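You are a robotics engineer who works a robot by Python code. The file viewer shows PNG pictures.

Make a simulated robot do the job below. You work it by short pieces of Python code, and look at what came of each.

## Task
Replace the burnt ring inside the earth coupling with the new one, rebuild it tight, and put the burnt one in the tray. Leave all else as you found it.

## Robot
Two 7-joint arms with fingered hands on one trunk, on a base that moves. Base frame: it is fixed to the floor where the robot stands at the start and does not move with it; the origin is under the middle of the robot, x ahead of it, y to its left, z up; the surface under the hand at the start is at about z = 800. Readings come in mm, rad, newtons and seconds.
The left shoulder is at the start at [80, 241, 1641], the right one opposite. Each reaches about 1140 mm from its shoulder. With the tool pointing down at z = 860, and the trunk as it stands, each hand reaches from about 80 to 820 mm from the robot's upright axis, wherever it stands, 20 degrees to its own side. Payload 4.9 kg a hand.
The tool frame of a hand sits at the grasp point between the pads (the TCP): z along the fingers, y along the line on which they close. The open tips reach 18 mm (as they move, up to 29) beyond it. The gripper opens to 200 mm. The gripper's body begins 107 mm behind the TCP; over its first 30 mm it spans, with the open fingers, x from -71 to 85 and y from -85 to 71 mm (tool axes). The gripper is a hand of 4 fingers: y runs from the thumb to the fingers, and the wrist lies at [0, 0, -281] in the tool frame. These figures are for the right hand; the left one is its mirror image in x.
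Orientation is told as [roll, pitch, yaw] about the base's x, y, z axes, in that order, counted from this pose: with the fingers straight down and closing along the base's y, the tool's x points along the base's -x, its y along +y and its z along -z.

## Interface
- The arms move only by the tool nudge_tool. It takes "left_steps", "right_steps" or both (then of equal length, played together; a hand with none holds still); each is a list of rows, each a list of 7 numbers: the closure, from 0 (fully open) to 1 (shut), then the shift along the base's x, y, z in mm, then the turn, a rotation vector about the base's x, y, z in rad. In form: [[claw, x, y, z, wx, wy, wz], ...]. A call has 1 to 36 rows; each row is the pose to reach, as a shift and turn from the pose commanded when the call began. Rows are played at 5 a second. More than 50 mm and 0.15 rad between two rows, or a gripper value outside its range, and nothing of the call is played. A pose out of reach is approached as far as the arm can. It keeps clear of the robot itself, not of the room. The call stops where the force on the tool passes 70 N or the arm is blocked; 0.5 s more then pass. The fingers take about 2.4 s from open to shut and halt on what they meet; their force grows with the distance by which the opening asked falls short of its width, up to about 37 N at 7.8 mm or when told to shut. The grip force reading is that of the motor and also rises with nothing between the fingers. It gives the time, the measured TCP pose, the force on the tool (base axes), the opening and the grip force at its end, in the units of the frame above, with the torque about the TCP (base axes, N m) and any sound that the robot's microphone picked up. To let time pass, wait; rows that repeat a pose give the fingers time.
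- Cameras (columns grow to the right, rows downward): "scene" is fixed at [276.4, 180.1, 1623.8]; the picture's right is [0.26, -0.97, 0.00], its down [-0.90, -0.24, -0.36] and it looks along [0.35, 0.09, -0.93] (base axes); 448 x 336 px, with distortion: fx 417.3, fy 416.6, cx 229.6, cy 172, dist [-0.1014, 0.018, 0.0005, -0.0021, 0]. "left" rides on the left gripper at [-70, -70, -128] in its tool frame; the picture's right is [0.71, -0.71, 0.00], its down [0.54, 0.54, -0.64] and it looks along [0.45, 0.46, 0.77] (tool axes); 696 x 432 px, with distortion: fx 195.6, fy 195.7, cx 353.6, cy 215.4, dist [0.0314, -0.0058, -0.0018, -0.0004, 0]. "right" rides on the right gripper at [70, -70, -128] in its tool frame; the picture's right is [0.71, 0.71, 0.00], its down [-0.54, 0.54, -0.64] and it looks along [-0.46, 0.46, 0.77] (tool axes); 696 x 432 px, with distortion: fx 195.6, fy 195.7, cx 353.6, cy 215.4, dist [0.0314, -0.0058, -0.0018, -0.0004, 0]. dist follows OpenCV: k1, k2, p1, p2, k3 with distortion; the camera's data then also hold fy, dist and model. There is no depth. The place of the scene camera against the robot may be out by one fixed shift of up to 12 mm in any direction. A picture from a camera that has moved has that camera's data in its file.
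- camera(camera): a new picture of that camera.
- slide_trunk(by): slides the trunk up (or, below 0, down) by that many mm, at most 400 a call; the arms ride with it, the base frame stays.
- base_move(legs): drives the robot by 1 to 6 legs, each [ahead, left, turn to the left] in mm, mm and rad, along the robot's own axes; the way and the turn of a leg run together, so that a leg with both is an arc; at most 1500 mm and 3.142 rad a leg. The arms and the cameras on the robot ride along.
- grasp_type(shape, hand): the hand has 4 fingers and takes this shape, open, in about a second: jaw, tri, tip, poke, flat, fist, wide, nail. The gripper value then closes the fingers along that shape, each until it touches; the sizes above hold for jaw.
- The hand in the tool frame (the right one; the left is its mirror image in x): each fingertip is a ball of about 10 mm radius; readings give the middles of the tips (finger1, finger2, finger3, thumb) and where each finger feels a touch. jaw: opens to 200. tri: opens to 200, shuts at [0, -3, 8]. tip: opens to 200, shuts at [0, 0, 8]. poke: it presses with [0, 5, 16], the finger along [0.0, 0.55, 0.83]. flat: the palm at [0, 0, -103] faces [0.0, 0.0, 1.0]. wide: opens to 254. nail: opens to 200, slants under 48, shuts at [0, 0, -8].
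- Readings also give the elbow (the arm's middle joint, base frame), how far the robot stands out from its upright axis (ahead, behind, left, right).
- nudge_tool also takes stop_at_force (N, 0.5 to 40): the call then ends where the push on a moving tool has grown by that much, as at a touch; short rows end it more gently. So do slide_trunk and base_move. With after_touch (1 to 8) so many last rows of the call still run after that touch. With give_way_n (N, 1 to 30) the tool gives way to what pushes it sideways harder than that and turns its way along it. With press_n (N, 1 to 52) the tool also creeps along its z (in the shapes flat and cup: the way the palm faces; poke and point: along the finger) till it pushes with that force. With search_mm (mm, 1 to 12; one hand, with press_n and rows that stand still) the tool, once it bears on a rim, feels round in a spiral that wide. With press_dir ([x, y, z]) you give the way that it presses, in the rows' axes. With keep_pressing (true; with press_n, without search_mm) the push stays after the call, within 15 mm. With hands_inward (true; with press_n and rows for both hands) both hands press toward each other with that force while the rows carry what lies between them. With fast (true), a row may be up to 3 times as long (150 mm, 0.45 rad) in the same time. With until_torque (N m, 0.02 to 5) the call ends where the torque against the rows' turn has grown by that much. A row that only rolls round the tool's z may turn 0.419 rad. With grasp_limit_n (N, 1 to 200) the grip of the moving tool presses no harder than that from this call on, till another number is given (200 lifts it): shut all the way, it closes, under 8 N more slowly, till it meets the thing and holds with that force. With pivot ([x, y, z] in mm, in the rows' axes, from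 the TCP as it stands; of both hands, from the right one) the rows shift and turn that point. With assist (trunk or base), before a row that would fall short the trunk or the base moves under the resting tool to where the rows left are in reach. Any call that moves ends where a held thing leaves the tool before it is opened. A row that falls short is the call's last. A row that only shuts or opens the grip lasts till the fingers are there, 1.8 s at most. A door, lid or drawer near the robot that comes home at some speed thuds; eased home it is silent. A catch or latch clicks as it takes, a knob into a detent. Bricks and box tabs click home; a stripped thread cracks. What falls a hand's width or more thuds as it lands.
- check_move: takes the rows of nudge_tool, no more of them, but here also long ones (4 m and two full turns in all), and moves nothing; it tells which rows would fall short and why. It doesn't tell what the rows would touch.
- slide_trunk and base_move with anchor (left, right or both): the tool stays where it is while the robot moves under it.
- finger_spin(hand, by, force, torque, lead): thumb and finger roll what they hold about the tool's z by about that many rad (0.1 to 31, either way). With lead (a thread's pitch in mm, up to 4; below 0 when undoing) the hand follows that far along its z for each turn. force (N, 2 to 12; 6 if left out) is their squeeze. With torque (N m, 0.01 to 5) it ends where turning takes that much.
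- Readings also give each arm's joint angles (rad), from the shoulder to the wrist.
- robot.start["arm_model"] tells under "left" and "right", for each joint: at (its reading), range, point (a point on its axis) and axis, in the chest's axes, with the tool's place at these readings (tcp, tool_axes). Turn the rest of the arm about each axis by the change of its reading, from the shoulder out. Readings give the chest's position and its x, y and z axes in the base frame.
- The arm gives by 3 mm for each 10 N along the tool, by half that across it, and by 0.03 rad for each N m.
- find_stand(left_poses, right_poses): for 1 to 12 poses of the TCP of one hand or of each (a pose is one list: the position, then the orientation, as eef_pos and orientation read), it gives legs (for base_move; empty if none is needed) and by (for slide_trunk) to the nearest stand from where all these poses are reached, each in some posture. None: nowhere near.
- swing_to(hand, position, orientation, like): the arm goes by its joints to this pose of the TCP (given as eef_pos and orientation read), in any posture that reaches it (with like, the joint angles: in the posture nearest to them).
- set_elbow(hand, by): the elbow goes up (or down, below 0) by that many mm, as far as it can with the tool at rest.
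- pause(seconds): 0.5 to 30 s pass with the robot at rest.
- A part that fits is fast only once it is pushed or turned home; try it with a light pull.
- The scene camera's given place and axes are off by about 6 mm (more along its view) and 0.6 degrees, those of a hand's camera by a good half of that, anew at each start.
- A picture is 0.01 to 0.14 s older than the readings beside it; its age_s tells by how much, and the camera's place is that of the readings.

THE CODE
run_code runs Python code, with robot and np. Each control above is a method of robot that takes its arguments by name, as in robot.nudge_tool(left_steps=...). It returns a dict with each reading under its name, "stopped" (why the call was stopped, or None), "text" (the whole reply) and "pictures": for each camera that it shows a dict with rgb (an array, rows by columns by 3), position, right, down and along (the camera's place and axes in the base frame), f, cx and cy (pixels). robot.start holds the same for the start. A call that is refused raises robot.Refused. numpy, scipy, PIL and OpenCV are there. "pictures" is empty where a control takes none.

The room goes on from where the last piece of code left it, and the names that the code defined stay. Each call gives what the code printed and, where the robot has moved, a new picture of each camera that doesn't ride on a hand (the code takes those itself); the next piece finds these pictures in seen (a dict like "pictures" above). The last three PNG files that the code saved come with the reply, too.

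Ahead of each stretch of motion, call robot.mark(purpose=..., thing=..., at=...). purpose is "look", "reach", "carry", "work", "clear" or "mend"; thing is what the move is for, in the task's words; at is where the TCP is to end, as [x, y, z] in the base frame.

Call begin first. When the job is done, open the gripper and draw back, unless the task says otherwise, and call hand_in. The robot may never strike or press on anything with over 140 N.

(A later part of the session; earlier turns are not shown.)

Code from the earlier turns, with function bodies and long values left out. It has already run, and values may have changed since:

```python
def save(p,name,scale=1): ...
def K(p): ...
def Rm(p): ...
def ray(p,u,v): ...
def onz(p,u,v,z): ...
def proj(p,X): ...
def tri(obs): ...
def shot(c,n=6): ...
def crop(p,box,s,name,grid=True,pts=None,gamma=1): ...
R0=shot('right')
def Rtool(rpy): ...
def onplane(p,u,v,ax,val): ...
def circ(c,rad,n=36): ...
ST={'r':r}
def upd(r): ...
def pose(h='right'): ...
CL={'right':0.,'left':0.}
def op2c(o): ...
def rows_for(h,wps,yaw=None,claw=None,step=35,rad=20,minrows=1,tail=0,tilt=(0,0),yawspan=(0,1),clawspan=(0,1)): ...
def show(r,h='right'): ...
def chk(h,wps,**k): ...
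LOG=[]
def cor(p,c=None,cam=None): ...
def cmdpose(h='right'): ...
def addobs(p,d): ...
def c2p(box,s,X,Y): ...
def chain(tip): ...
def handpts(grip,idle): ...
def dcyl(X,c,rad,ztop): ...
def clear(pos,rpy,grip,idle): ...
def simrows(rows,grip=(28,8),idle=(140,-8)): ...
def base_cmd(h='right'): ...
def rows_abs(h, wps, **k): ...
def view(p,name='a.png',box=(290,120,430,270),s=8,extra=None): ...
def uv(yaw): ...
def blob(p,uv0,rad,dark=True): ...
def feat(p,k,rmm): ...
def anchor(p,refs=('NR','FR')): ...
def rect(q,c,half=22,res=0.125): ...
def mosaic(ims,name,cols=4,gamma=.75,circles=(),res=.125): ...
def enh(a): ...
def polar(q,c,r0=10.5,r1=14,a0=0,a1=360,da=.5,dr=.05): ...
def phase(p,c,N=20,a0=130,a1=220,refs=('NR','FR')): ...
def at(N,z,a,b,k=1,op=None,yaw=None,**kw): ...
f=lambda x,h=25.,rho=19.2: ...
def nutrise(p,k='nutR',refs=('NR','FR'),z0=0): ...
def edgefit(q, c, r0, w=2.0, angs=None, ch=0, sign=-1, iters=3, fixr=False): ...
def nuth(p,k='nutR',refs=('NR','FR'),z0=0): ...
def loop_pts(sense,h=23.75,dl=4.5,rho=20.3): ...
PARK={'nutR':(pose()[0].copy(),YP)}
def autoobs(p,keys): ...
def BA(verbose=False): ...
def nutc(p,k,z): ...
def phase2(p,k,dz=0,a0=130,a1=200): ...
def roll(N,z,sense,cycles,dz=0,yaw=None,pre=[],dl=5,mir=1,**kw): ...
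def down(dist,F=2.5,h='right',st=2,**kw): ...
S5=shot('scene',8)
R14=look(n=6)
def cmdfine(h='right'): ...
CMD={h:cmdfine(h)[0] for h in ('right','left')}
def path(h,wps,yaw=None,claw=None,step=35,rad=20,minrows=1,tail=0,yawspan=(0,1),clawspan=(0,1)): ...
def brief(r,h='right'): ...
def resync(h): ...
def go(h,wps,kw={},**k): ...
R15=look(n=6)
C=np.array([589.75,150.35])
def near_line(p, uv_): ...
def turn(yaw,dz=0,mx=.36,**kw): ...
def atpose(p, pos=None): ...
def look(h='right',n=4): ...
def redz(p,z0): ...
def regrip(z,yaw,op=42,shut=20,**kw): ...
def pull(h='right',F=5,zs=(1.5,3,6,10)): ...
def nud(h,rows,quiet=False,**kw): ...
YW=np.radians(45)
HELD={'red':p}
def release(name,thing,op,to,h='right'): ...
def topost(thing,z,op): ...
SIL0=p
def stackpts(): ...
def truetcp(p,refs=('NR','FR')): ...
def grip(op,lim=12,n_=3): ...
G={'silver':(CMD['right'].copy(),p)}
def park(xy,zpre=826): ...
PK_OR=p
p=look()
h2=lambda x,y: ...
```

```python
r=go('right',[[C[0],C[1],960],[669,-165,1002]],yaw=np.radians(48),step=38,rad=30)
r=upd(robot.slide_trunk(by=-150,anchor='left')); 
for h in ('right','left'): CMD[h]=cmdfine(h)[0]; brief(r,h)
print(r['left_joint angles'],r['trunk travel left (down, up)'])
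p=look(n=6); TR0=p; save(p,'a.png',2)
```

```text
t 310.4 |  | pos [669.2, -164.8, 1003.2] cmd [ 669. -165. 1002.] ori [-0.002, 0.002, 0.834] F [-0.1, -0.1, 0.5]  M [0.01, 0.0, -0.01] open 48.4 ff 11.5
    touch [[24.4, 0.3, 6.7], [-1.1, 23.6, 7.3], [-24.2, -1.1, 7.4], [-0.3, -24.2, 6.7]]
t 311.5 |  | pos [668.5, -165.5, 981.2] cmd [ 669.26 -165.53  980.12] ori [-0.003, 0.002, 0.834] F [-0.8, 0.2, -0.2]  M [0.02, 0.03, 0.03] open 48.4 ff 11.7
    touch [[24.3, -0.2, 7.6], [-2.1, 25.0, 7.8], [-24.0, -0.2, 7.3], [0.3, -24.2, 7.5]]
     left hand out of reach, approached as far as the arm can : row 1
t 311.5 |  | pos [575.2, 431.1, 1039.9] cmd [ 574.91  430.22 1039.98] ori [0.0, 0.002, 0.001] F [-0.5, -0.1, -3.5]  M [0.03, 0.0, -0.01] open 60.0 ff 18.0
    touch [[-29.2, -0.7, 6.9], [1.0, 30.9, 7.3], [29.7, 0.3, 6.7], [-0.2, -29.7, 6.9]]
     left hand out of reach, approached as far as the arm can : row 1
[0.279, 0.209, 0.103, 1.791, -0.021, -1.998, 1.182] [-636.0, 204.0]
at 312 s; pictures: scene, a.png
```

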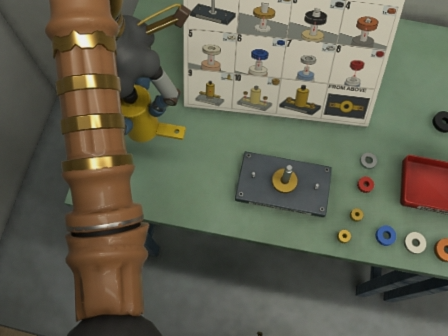

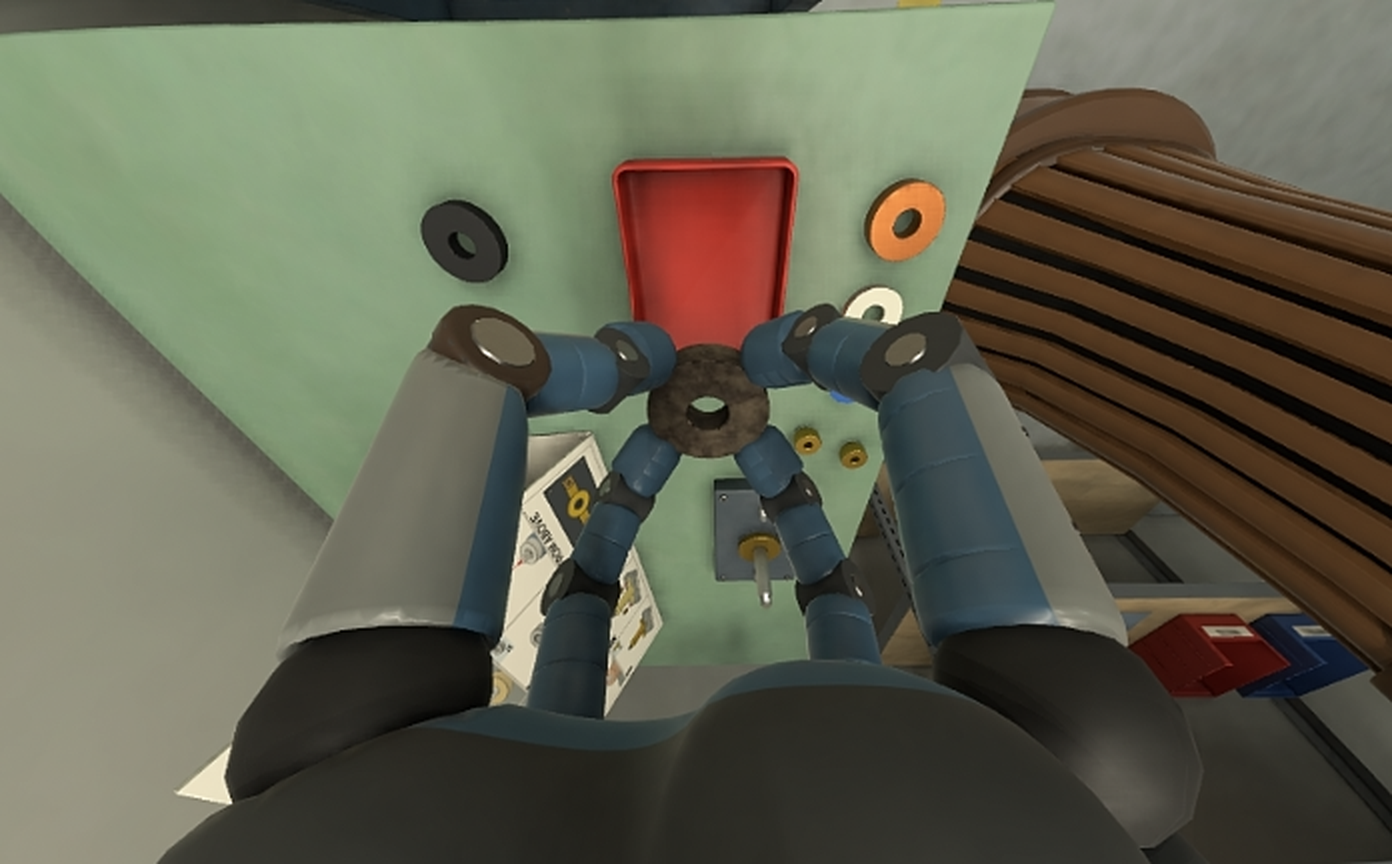

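```python
q=cor(TR0)
print('tray rim',[onz(q,*h2(*x),828) for x in [(615,163),(796,160),(629,310),(786,310)]])
c,rr,e=edgefit(q,onz(q,*h2(461,244),815),24.5,3,np.r_[-60:100:2],1,1); print('new',c,rr,e, onz(q,*h2(461,244),815))
r=upd(robot.slide_trunk(by=-125))
for h in ('right','left'): CMD[h]=cmdfine(h)[0]; brief(r,h)
p=look(n=6); TR1=p; save(p,'a.png',2)
```

```text
tray rim [array([ 725.32, -231.88,  828.  ]), array([ 619.91, -238.13,  828.  ]), array([ 724.96, -143.93,  828.  ]), array([ 609.78, -149.08,  828.  ])]
new [ 837.72 -178.01  815.  ] 24.697471048380905 0.09927805037203186 [ 837.64 -178.9   815.  ]
t 313.6 |  | pos [669.9, -164.9, 856.1] cmd [ 669.26 -165.53  855.12] ori [-0.003, 0.002, 0.834] F [0.1, 0.0, -0.7]  M [0.0, -0.01, 0.0] open 48.4 ff 11.6
    touch [[24.5, 0.2, 7.3], [-1.3, 24.5, 7.7], [-23.2, -0.8, 6.4], [-0.1, -24.9, 7.0]]
t 313.6 |  | pos [574.9, 430.7, 915.6] cmd [574.91 430.22 914.98] ori [0.0, 0.002, 0.001] F [-0.3, 0.8, -3.1]  M [-0.02, -0.02, 0.02] open 60.0 ff 17.2
    touch [[-30.3, -0.8, 7.0], [0.6, 30.5, 7.3], [30.2, 0.3, 6.8], [-0.8, -29.7, 5.9]]
at 314 s; pictures: scene, a.png
```

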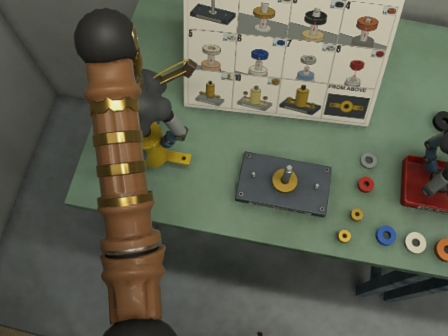

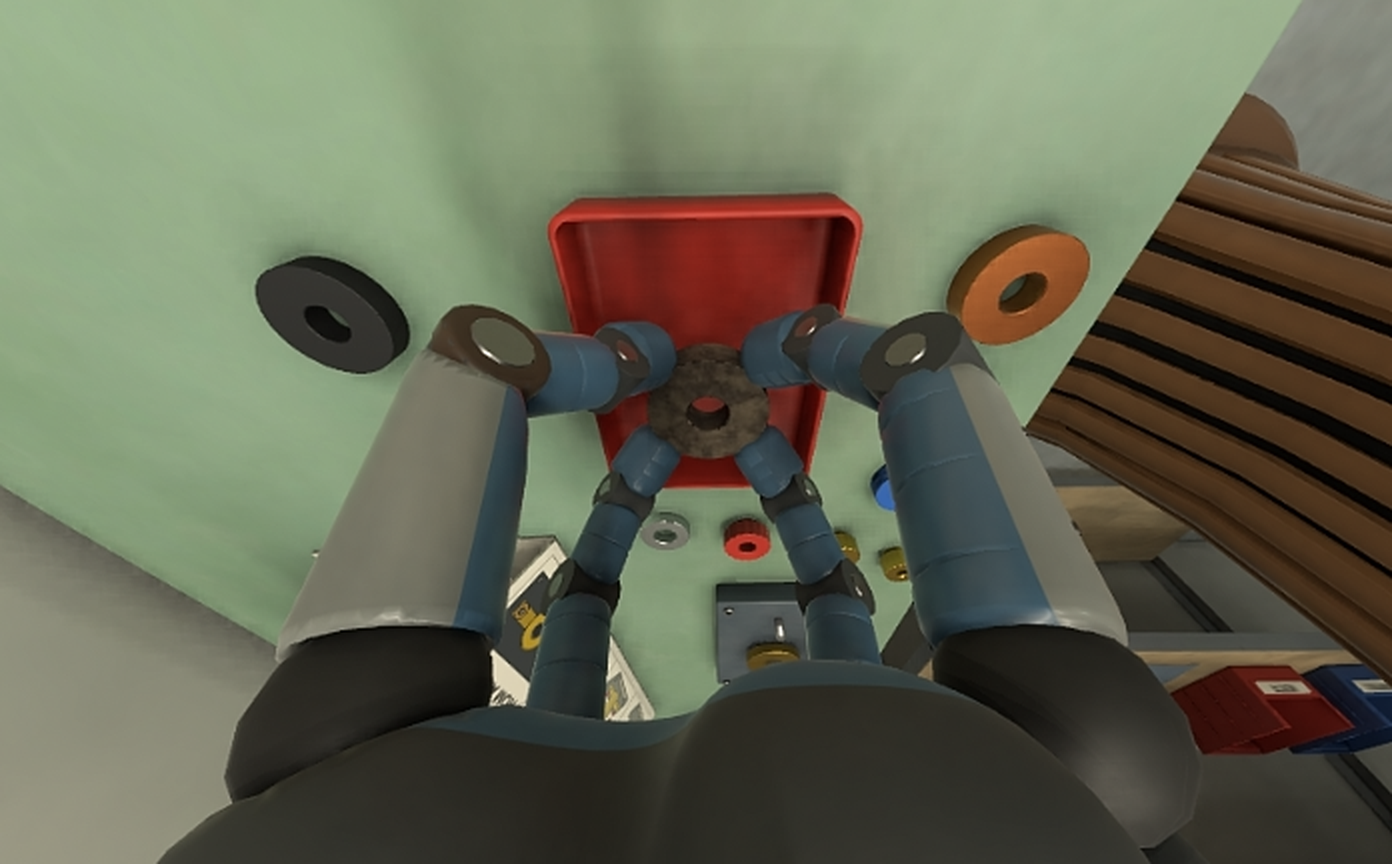

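```python
NEW,e=tri([(cor(TR0),*h2(461,244)),(cor(TR1),*h2(327,323))]); print(NEW,e)
r=go('right',[[669,-165,834]],step=10)
r=down(18)
p=look(); crop(p,(260,90,450,270),5,'b.png',gamma=.8)
release('burnt','burnt ring',57,[669,-165,865])
robot.mark(purpose="reach",thing="new ring",at=[837,-178,819])
rows=path('right',[[669,-165,872],[837,-178,872],[837,-178,842]],claw=op2c(64),step=28,rad=22,clawspan=(.35,.8))
print(robot.check_move(right_steps=rows+[[rows[-1][0],rows[-1][1],rows[-1][2],rows[-1][3]-24,0,0,0]])['text'].split('\n')[0])
r=nud('right',rows)
p=look(n=6); NEW0=p; save(p,'a.png',2)
q=cor(p); c,rr,e=edgefit(q,[837,-178,815],24.6,3,None,1,1); print('new',c,rr,e)
```

```text
[ 836.24 -178.51  816.66] [array([0.6, 0.7]), array([-1.2, -1. ])]
t 314.5 |  | pos [668.7, -165.3, 835.0] cmd [ 669. -165.  834.] ori [-0.002, 0.004, 0.834] F [-0.9, -0.8, -0.6]  M [-0.05, 0.01, -0.01] open 48.4 ff 11.8
    touch [[24.0, 0.3, 6.9], [-1.1, 24.0, 6.8], [-23.4, -1.3, 7.7], [0.3, -25.5, 6.7]]
t 316.7 | stopped in row 8 (right hand): the force on the tool changed by as much as was asked; the  | pos [669.5, -164.4, 822.2] cmd [ 669.   -165.    821.57] ori [-0.002, 0.002, 0.834] F [0.4, 0.2, -0.7]  M [-0.02, 0.02, 0.01] open 48.4 ff 11.7
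    touch [[23.4, 0.2, 6.6], [-0.8, 23.8, 8.2], [-23.7, -1.2, 7.3], [0.7, -24.7, 6.8]]
every row is in reach
t 320.2 |  | pos [837.1, -177.0, 843.2] cmd [ 837. -178.  842.] ori [-0.002, 0.004, 0.834] F [0.0, -0.1, 0.5]  M [-0.01, -0.03, 0.02] open 62.8 ff 0.0
new [ 838.23 -178.78  815.  ] 26.417268254125002 0.7301493548080504
at 320 s; pictures: scene, b.png, a.png
```

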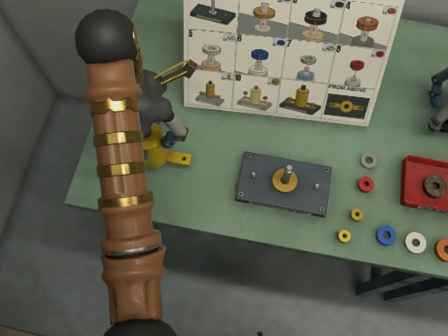

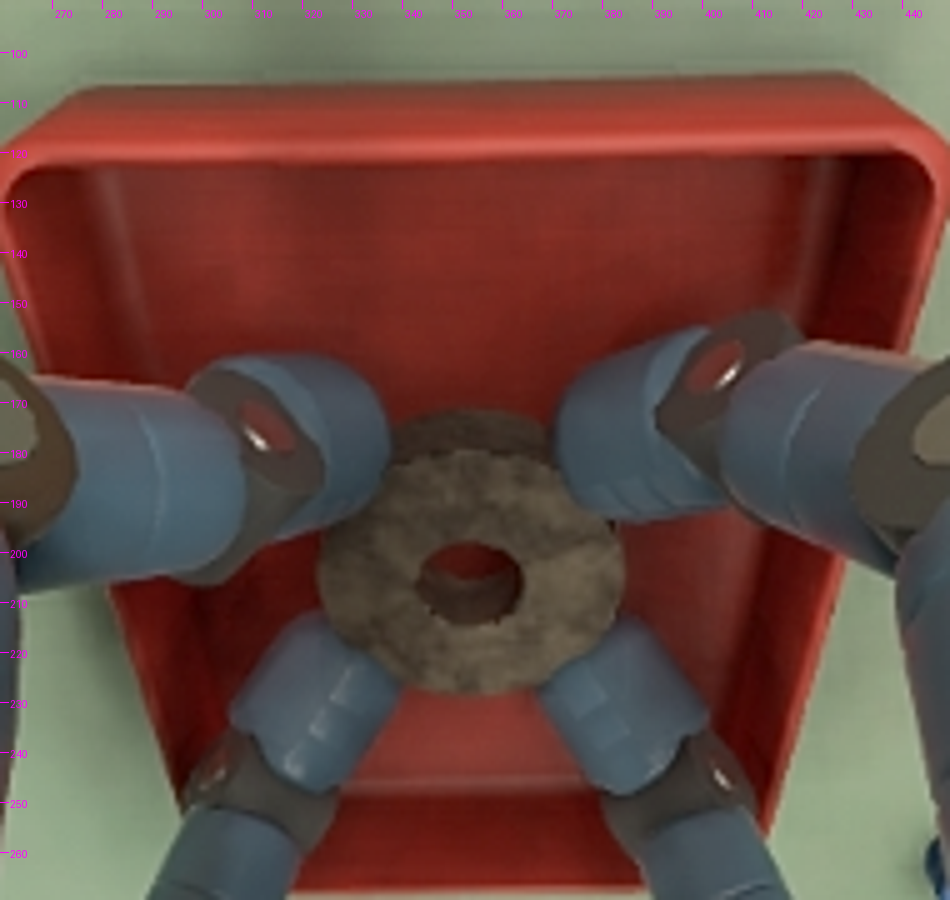

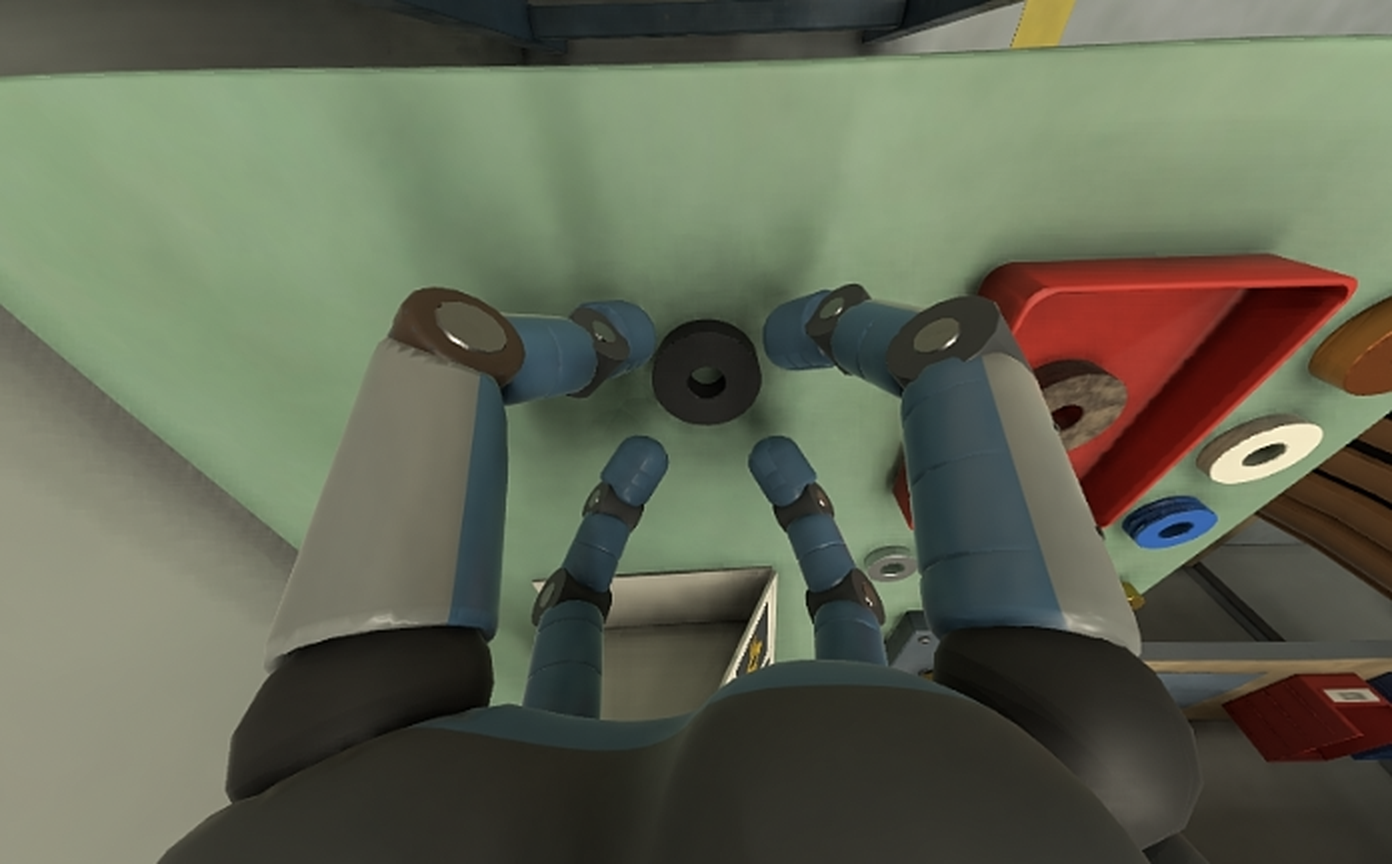

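```python
c=onz(cor(NEW0),*h2(707,381),815); print(c, c-NEW0['tcp'])
tgt=CMD['right'][:2]+0.6*(c-NEW0['tcp'])[:2]
r=go('right',[[tgt[0],tgt[1],820.8]],step=8)
r=grip(37)
p=look(); crop(p,(300,130,410,240),6,'b.png',gamma=.6)
robot.mark(purpose="carry",thing="new ring",at=[590,150,851])
r=upd(robot.slide_trunk(by=147))
for h in ('right','left'): CMD[h]=cmdfine(h)[0]; brief(r,h)
r=go('right',[[C[0]+30,C[1]-30,955],[C[0],C[1],945],[C[0],C[1],926]],yaw=YW,step=36,rad=25)
p=look(n=6); HELD['new']=p; crop(p,(300,120,410,240),8,'a.png',gamma=.6); print(truetcp(p)[0])
```

```text
[ 837.74 -177.51  815.  ] [  0.64  -0.51 -28.2 ]
t 322.0 |  | pos [836.0, -179.2, 819.3] cmd [ 837.38 -178.31  820.8 ] ori [-0.003, 0.002, 0.833] F [0.5, 0.0, -0.3]  M [0.03, -0.02, -0.02] open 63.3 ff 0.1
t 323.2 |  | pos [836.0, -179.0, 819.1] cmd [ 837.38 -178.31  820.8 ] ori [-0.003, 0.002, 0.834] F [0.0, 0.1, -0.3] [0.05, -0.09, 0.2] M [0.02, 0.02, 0.01] open 48.3 ff 12.6
    touch [[23.6, -1.3, 6.6], [0.7, 24.6, 6.8], [-23.7, 0.7, 6.5], [-1.3, -24.9, 6.9]]
t 325.6 |  | pos [836.6, -177.4, 966.2] cmd [ 836.81 -178.39  967.1 ] ori [-0.002, 0.002, 0.834] F [0.0, 0.2, 0.7]  M [0.0, 0.02, 0.03] open 48.3 ff 12.6
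    touch [[23.7, -1.1, 6.6], [-0.3, 23.4, 6.9], [-25.2, -0.2, 7.6], [-0.6, -25.1, 6.8]]
t 325.6 |  | pos [576.0, 431.0, 1060.9] cmd [ 574.91  430.02 1062.08] ori [0.0, 0.002, 0.001] F [-0.5, 0.2, -2.6]  M [-0.01, 0.01, 0.01] open 59.8 ff 17.6
    touch [[-30.3, -1.7, 6.5], [1.1, 31.3, 7.2], [29.7, 0.0, 7.6], [-0.4, -29.8, 7.0]]
t 329.7 |  | pos [588.4, 149.6, 925.4] cmd [589.75 150.35 926.  ] ori [0.003, 0.003, 0.784] F [0.0, -0.5, -0.9]  M [0.01, -0.01, -0.01] open 48.2 ff 11.8
    touch [[24.1, -0.8, 6.2], [-0.8, 23.7, 7.0], [-24.6, 0.8, 6.1], [-1.0, -24.8, 7.4]]
[587.58 148.51 925.28]
at 330 s; pictures: scene, b.png, a.png
```

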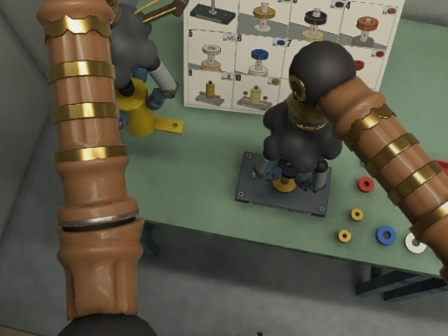

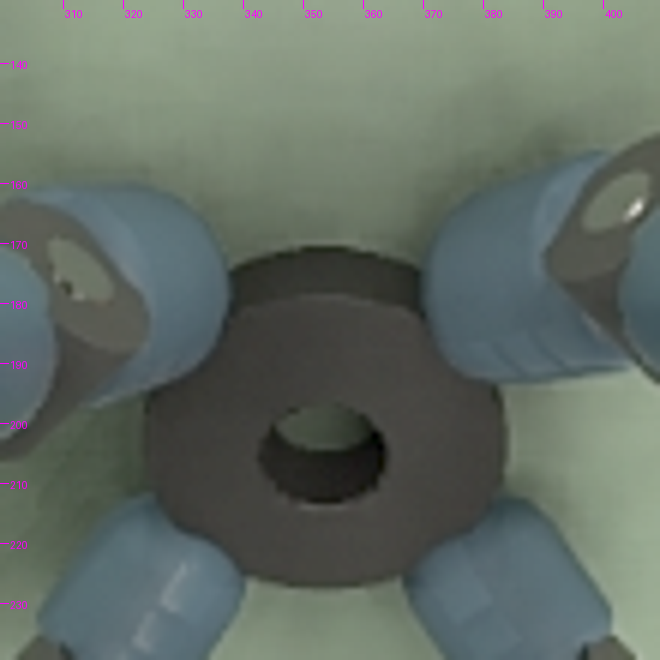

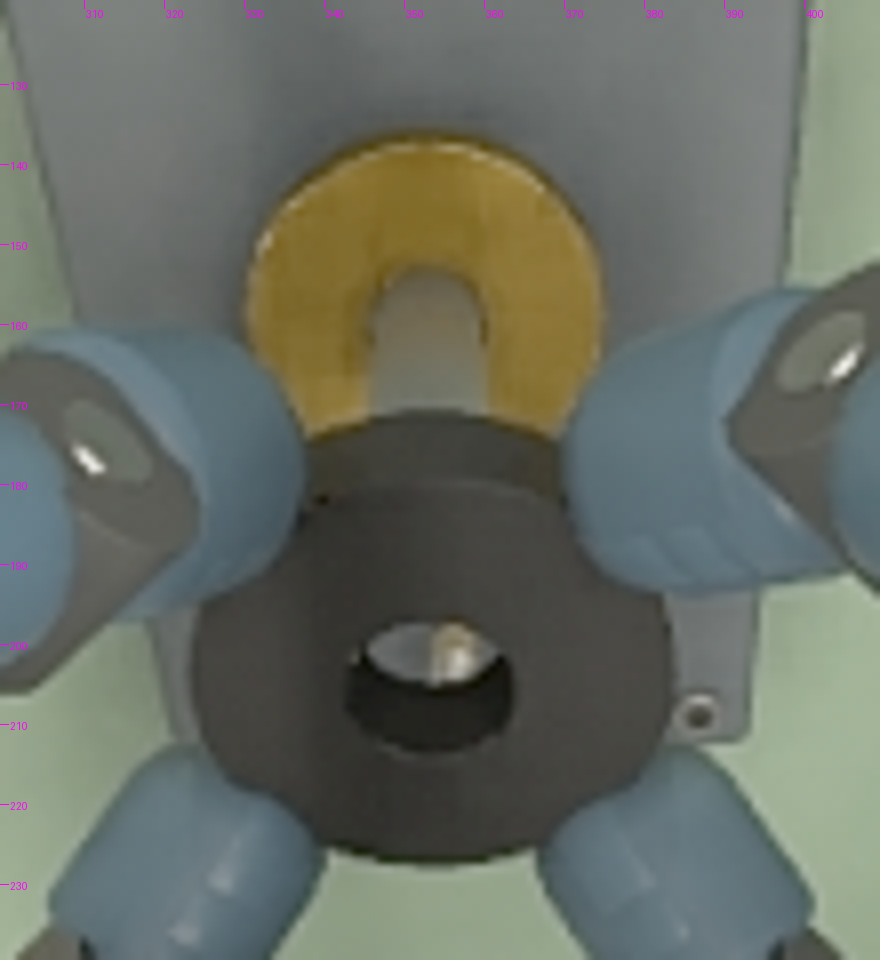

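```python
def slide(xy,zend,F=5):
    c=CMD['right']; d=np.array(xy)-c[:2]; zs=np.arange(c[2]-4.8,zend-4.7,-4.8); zs[-1]=max(zs[-1],zend)
    rows=[[CL['right'],*(d*min(1,(i+1)/2)),float(z-c[2]),0,0,0] for i,z in enumerate(zs)]
    r=nud('right',rows,stop_at_force=F)
    if r['stopped'] and np.linalg.norm(CMD['right'][:2]-xy)<1.2: CMD['right'][:2]=xy
    return r
r=slide(C+[0.8,0.8],846)
p=look(n=6); crop(p,(300,130,410,260),8,'a.png',gamma=.6,pts=proj(anchor(p),circ([C[0],C[1],846.5],24.7,30))); print(truetcp(p)[0])
```

```text
t 331.4 | stopped in row 6 (right hand): the force on the tool changed by as much as was asked; the  | pos [590.1, 151.3, 906.9] cmd [590.42 151.21 906.45] ori [0.003, 0.005, 0.784] F [-1.0, 0.4, -1.5]  M [0.02, 0.01, 0.0] open 48.2 ff 12.3
    touch [[23.6, -0.3, 6.8], [1.1, 23.8, 7.4], [-24.9, 0.9, 7.1], [-0.6, -24.8, 7.5]]
[590.83 151.15 906.69]
at 331 s; pictures: scene, a.png
```

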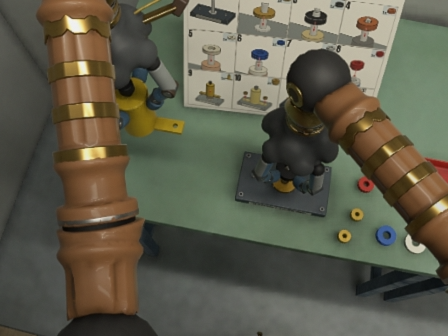

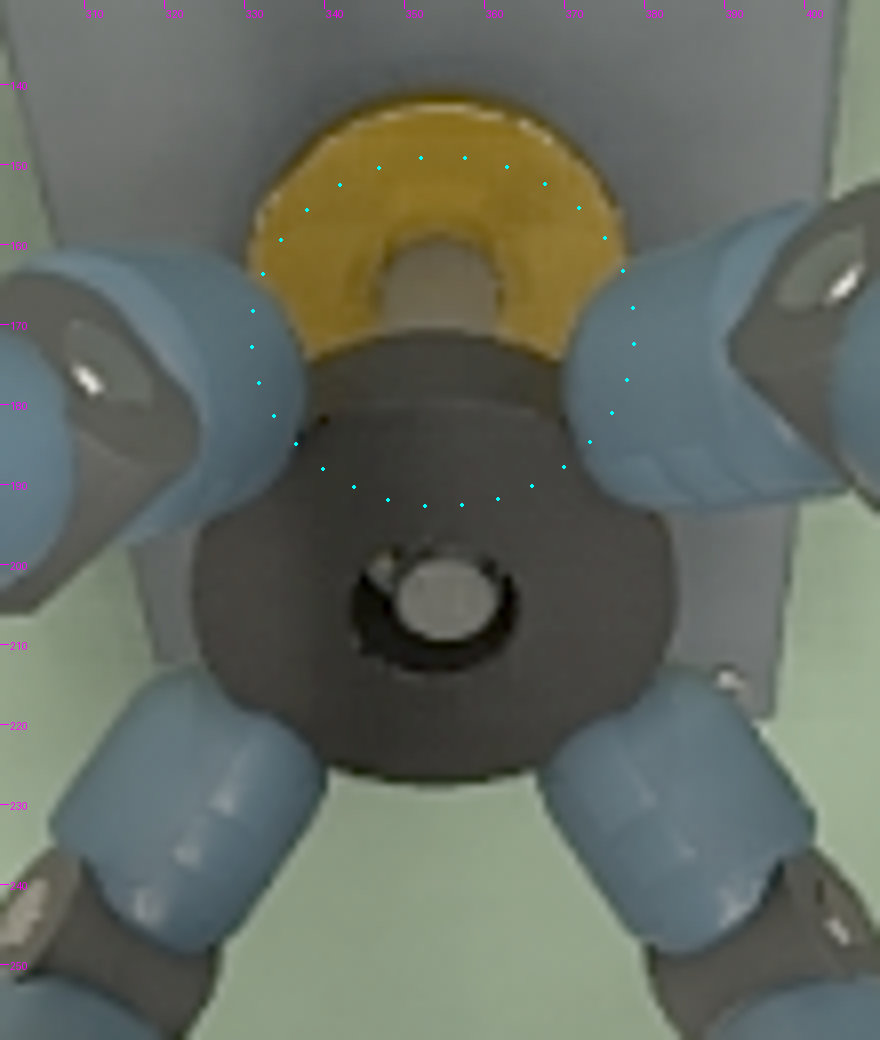

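```python
r=nud('right',[[CL['right'],-0.9,-1.1,0.3,0,0,0]])
r=slide(CMD['right'][:2].copy(),846,F=6)
p=look(n=6); crop(p,(300,130,410,260),8,'a.png',gamma=.6,pts=proj(anchor(p),circ([C[0],C[1],846.5],24.7,30))); print(truetcp(p)[0])
```

```text
t 331.9 |  | pos [589.8, 149.1, 908.4] cmd [589.65 150.05 906.75] ori [0.003, 0.003, 0.784] F [-0.1, -0.3, -0.7]  M [0.02, 0.01, -0.02] open 48.2 ff 11.7
    touch [[23.6, -0.8, 6.7], [-0.5, 23.5, 7.6], [-25.0, 0.3, 6.9], [-1.2, -24.3, 7.0]]
t 335.2 | stopped in row 13 (right hand): the force on the tool changed by as much as was asked; the | pos [589.7, 149.8, 849.8] cmd [589.65 150.05 850.87] ori [0.003, 0.003, 0.784] F [0.1, 0.2, 0.5]  M [0.05, -0.04, 0.02] open 47.9 ff 12.2
    touch [[23.5, -0.5, 7.2], [0.5, 24.8, 6.1], [-25.0, 0.5, 6.5], [-1.4, -24.2, 7.5]]
[589.78 149.76 849.57]
at 335 s; pictures: scene, a.png
```

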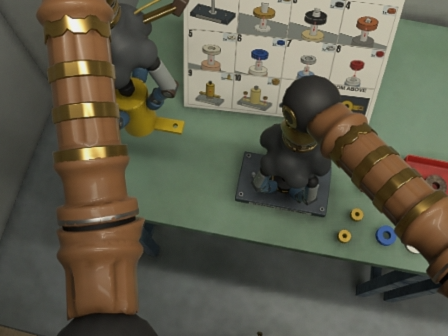

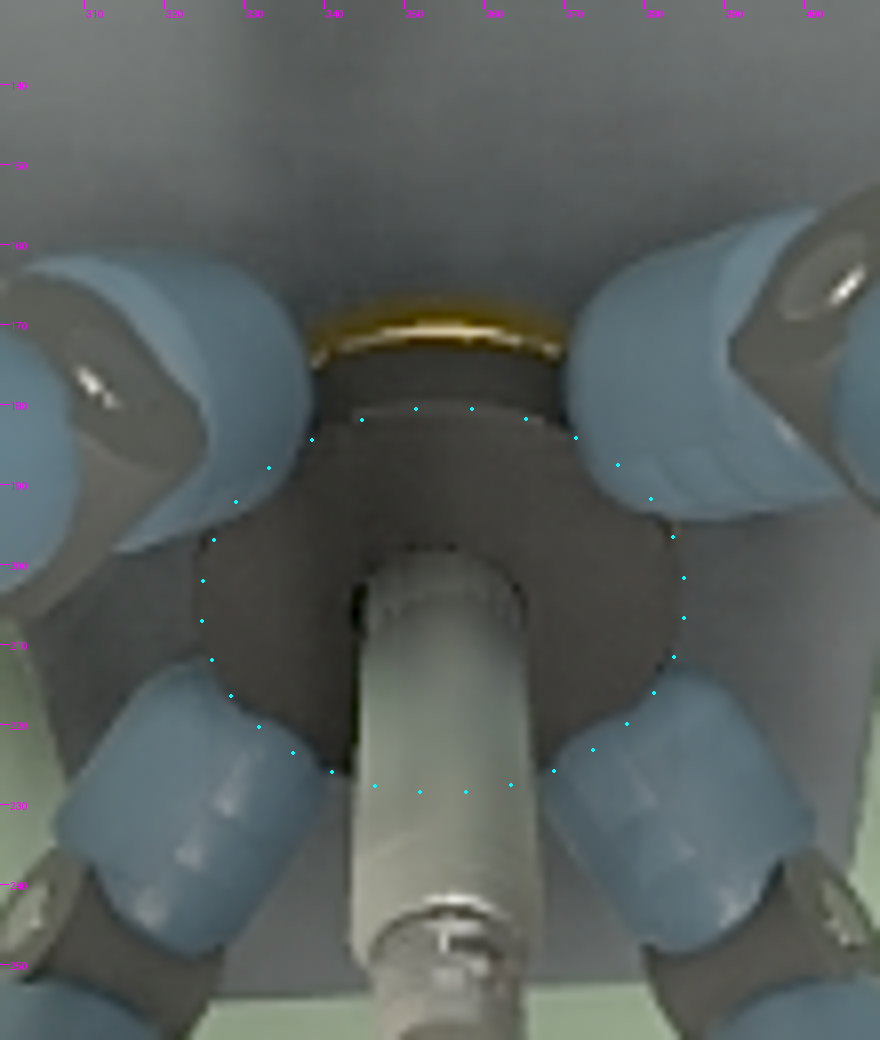

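```python
def leave(thing,op,to):
    robot.mark(purpose="clear",thing=thing,at=[float(x) for x in to])
    nud('right',[[op2c(op),0,0,1.0,0,0,0]]*2,quiet=True)
def fetch(name,thing,op,z=820.3,yaw=None):
    P_=PARK[name][0]; c=CMD['right']
    robot.mark(purpose="reach",thing=thing,at=[float(P_[0]),float(P_[1]),z])
    return go('right',[[c[0],c[1],948],[P_[0],P_[1],905],[P_[0],P_[1],z]],claw=op2c(op),yaw=yaw,step=36,rad=22,clawspan=(.35,.7))
def bring(thing,z,xy):
    c=CMD['right']; robot.mark(purpose="carry",thing=thing,at=[590,150,float(z)])
    go('right',[[c[0],c[1],875],[xy[0]+(c[0]-xy[0])*.35,xy[1]+(c[1]-xy[1])*.35,940],[xy[0],xy[1],946],[xy[0],xy[1],928]],step=36,rad=25)
def onaxis(q,uv_):
    d=ray(q,*uv_); t=((C-q['position'][:2])@d[:2])/(d[:2]@d[:2]); return q['position']+t*d
print('post top',onaxis(anchor(SIL0),c2p((300,120),10,566,795)),onaxis(anchor(G['orange'][1]),c2p((300,130),8,441,900)))
leave('new ring',61,[590,150,948])
r=fetch('orange','orange ring of the coupling',60)
p=look(); crop(p,(300,130,410,240),6,'b.png',gamma=.7)
r=grip(34)
XY=np.array([589.4,150.1])
bring('orange ring of the coupling',864,XY)
r=slide(XY,910)
p=look(n=6); crop(p,(300,130,410,260),8,'a.png',gamma=.6); print(truetcp(p)[0])
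```

```text
post top [590.06 150.36 900.55] [589.55 150.35 899.49]
t 340.3 |  | pos [538.1, -206.9, 822.0] cmd [ 537.  -205.   820.3] ori [-0.001, 0.005, 0.785] F [0.8, 0.4, -0.7]  M [-0.02, 0.01, -0.02] open 60.6 ff 0.0
t 341.7 |  | pos [537.4, -207.9, 820.0] cmd [ 537.  -205.   820.3] ori [-0.003, 0.003, 0.785] F [0.6, 0.3, 1.1] [0.0, 0.07, 0.04] M [0.03, 0.02, -0.01] open 47.8 ff 12.0
    touch [[23.1, 1.1, 5.6], [0.0, 22.4, 5.8], [-22.6, 0.3, 7.3], [0.0, -21.7, 6.9]]
t 345.3 |  | pos [590.1, 151.2, 927.4] cmd [589.4 150.1 928. ] ori [-0.003, 0.003, 0.785] F [0.3, 0.8, -1.4]  M [0.0, -0.02, 0.02] open 46.3 ff 12.1
    touch [[22.8, 0.3, 6.5], [-0.3, 22.8, 7.3], [-23.1, 0.0, 6.7], [0.2, -22.4, 6.9]]
t 346.5 |  | pos [588.8, 150.5, 911.8] cmd [589.4 150.1 910. ] ori [-0.003, 0.003, 0.785] F [0.4, 0.4, -1.8]  M [-0.03, 0.06, -0.02] open 46.3 ff 11.7
    touch [[23.2, -0.1, 5.6], [-1.6, 23.0, 6.8], [-22.5, -0.8, 6.4], [0.6, -23.4, 6.5]]
[588.43 150.82 911.55]
at 347 s; pictures: scene, b.png, a.png
```

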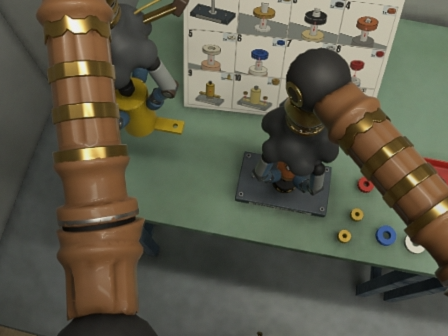

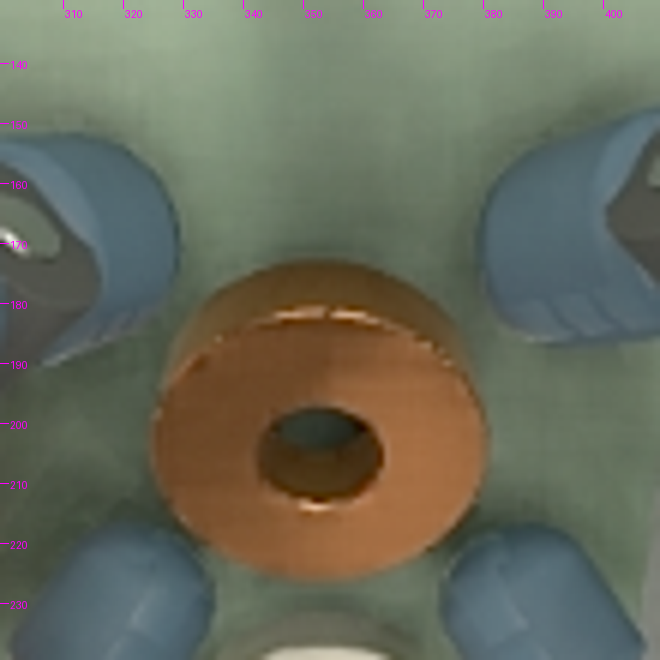

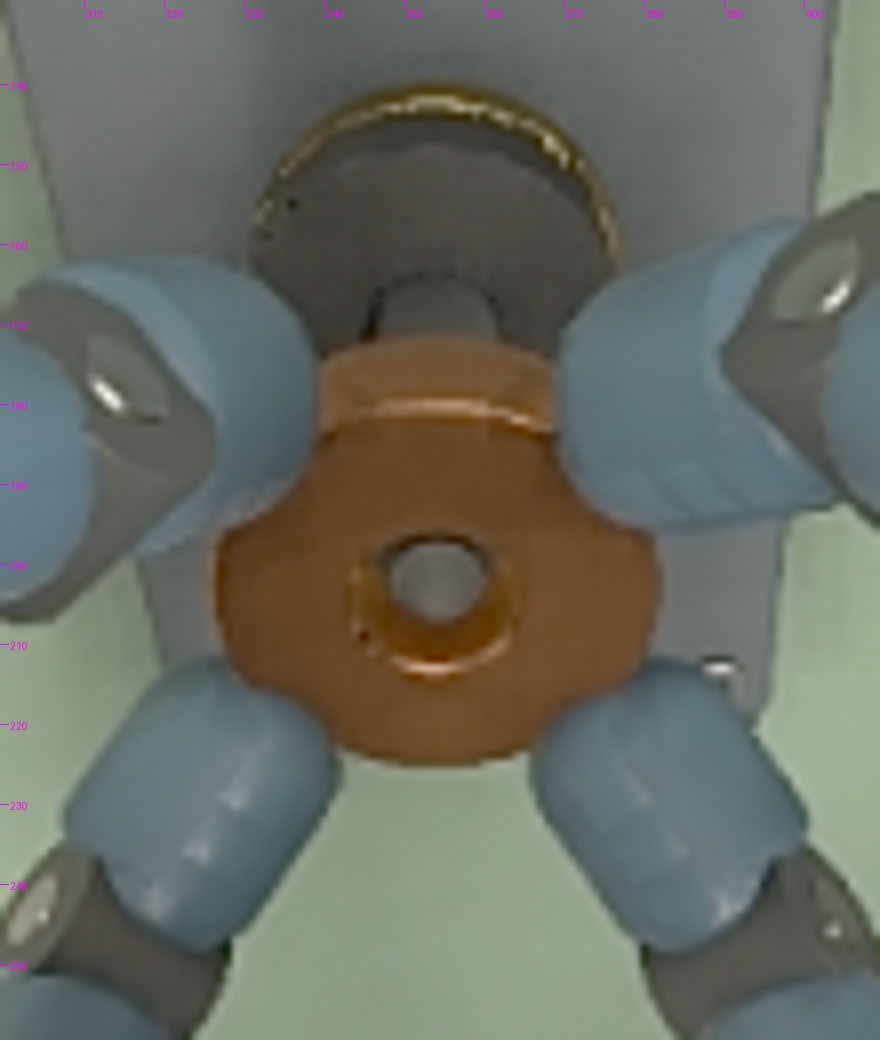

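```python
r=slide(XY+[0.1,0.2],860,F=6)
p=look(n=6); crop(p,(300,130,410,260),8,'a.png',gamma=.6,pts=proj(anchor(p),circ([C[0],C[1],861],23.1,30))); print(truetcp(p)[0])
```

```text
t 349.3 | stopped in row 11 (right hand): the force on the tool changed by as much as was asked; the | pos [589.5, 150.8, 866.2] cmd [589.43 150.14 865.65] ori [-0.002, 0.004, 0.785] F [-1.7, 0.4, -1.0]  M [-0.01, -0.03, 0.01] open 46.4 ff 12.0
    touch [[22.7, 0.5, 6.0], [-1.1, 22.7, 7.4], [-23.5, 0.7, 7.2], [0.4, -22.3, 6.8]]
[589.46 150.78 865.42]
at 349 s; pictures: scene, a.png
```

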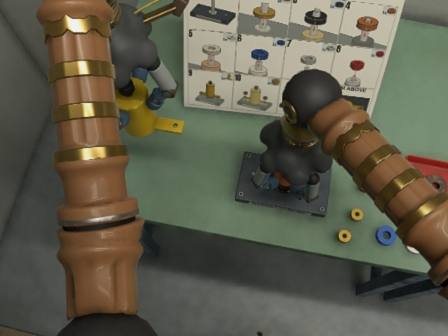

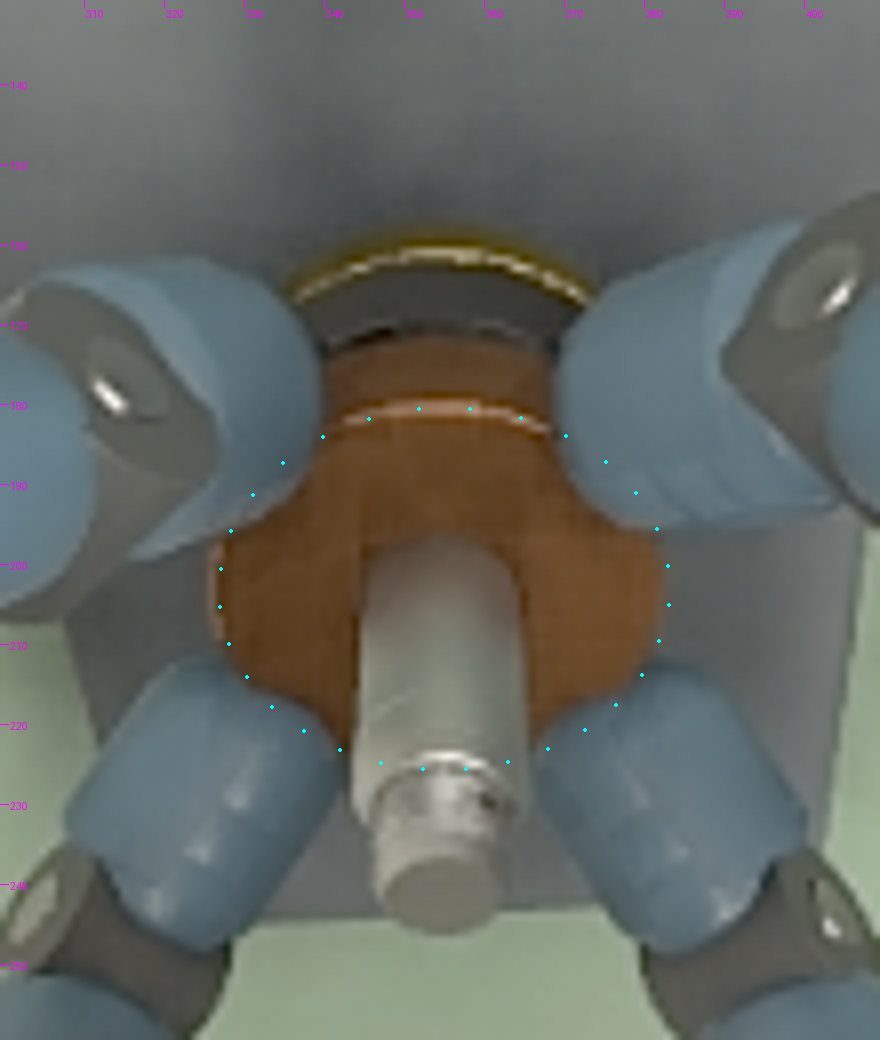

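```python
leave('orange ring of the coupling',58,[590,150,948])
r=fetch('white','white ring of the coupling',55,z=824)
r=down(9,F=2.5,st=1.5)
p=look(); crop(p,(300,130,410,240),6,'b.png',gamma=.7)
r=grip(30)
robot.mark(purpose="carry",thing="white ring of the coupling",at=[590,150,878])
r=nud('right',[[CL['right'],0,0,z,0,0,0] for z in (4,12)])
p=look(); crop(p,(300,130,410,240),6,'a.png',gamma=.7)
```

```text
t 353.9 |  | pos [537.4, -140.5, 825.1] cmd [ 537. -140.  824.] ori [-0.002, 0.003, 0.784] F [1.7, 0.0, 0.5]  M [-0.04, -0.03, -0.02] open 55.9 ff 0.0
t 355.5 | stopped in row 6 (right hand): the force on the tool changed by as much as was asked; the  | pos [537.4, -140.7, 819.5] cmd [ 537.  -140.   819.3] ori [-0.002, 0.001, 0.783] F [0.6, 0.5, 1.8]  M [-0.04, 0.03, -0.03] open 56.3 ff 0.1
t 357.0 |  | pos [537.3, -140.7, 819.4] cmd [ 537.  -140.   819.3] ori [-0.002, 0.001, 0.783] F [0.0, 0.0, 0.2] [0.19, 0.05, 0.27] M [0.04, -0.02, 0.0] open 41.3 ff 5.4
    touch [[21.8, -0.5, 10.2], [0.0, 20.9, 10.1], [-20.8, -1.1, 9.8], [0.3, -21.5, 10.4]]
t 357.9 |  | pos [537.8, -141.3, 831.1] cmd [ 537.  -140.   831.3] ori [-0.004, 0.001, 0.783] F [0.1, 0.1, 0.4]  M [-0.05, 0.03, 0.0] open 40.8 ff 6.4
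at 358 s; pictures: scene, b.png, a.png
```

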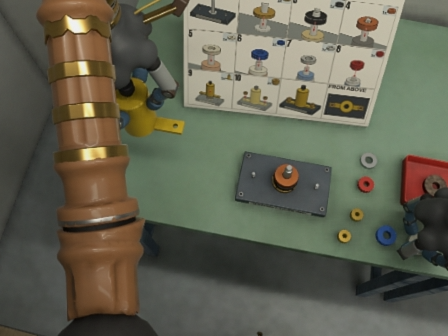

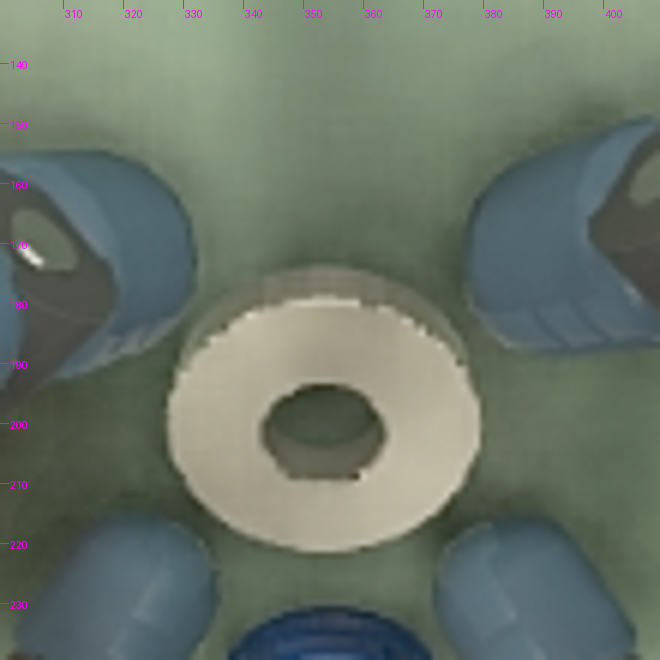

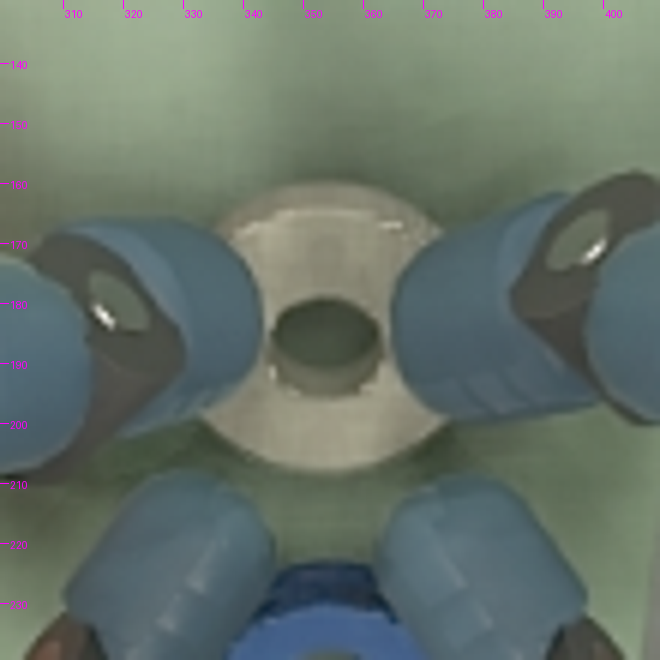

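```python
p=look(); q=cor(p)
c,rr,e=edgefit(q,onz(q,*c2p((300,130),6,327,347),809),8.6,2,None,1,1); print(c,rr,e,c-p['tcp'])
c0,rr,e=edgefit(cor(LOG[-3]),onz(cor(LOG[-3]),*c2p((300,130),6,324,432),809),8.6,2,None,1,1); print('before',c0,rr,e)
crop(p,(300,130,410,240),6,'a.png',gamma=.7,pts=proj(q,circ(c,21.7,24)))
```

```text
[ 538.08 -147.05  809.  ] 8.761426455699294 0.11643283563280615 [  0.28  -5.75 -22.1 ]
before [ 537.39 -139.06  809.  ] 8.767124634180298 0.1686794757426613
at 358 s; pictures: a.png
```

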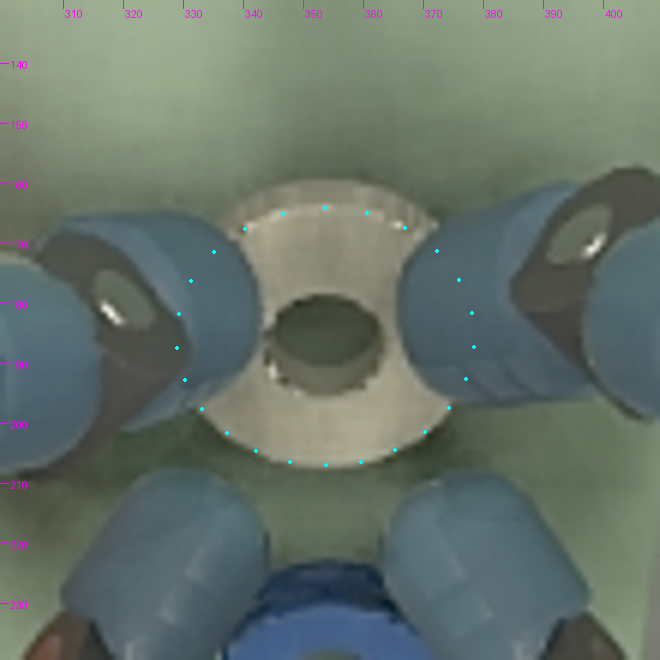

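```python
robot.mark(purpose="mend",thing="white ring of the coupling",at=[537.5,-146.3,817])
r=go('right',[[537.5,-146.3,831]],claw=op2c(52),minrows=3)
r=go('right',[[537.5,-146.3,817]],step=5,kw=dict(stop_at_force=12))
print(r['right_fingertips'])
r=grip(30,lim=10,n_=4); print(r['right_fingertips'])
p=look(); crop(p,(300,130,410,240),6,'a.png',gamma=.7)
```

```text
t 359.4 |  | pos [538.5, -147.0, 831.2] cmd [ 537.5 -146.3  831. ] ori [-0.002, 0.001, 0.783] F [0.2, -0.2, -0.6]  M [0.0, 0.06, -0.02] open 52.1 ff 0.1
t 360.4 |  | pos [538.2, -146.6, 819.0] cmd [ 537.5 -146.3  817. ] ori [-0.002, 0.001, 0.783] F [0.0, 0.1, 4.4]  M [0.04, 0.08, 0.0] open 52.3 ff 0.1
    touch [[33.5, -0.7, 18.7], [-1.0, 34.1, 19.0], [-33.9, 2.3, 19.0], [-0.7, -37.0, 19.6]]
[[35.9, -0.2, 7.9], [0.1, 36.2, 8.3], [-35.2, -0.2, 8.7], [0.3, -34.7, 7.7]]
t 361.5 |  | pos [536.8, -146.6, 818.6] cmd [ 537.5 -146.3  817. ] ori [-0.004, 0.001, 0.783] F [0.3, -0.6, 2.5] [-0.06, -0.06, 2.92] M [-0.05, -0.02, 0.01] open 41.8 ff 10.0
    touch [[21.1, -0.3, 8.9], [0.4, 22.2, 9.5], [-20.9, 0.2, 9.0], [-0.6, -21.4, 9.3]]
[[27.7, 0.3, 7.3], [0.3, 27.9, 6.3], [-27.9, 0.2, 6.9], [-0.3, -27.5, 7.5]]
at 362 s; pictures: scene, a.png
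```

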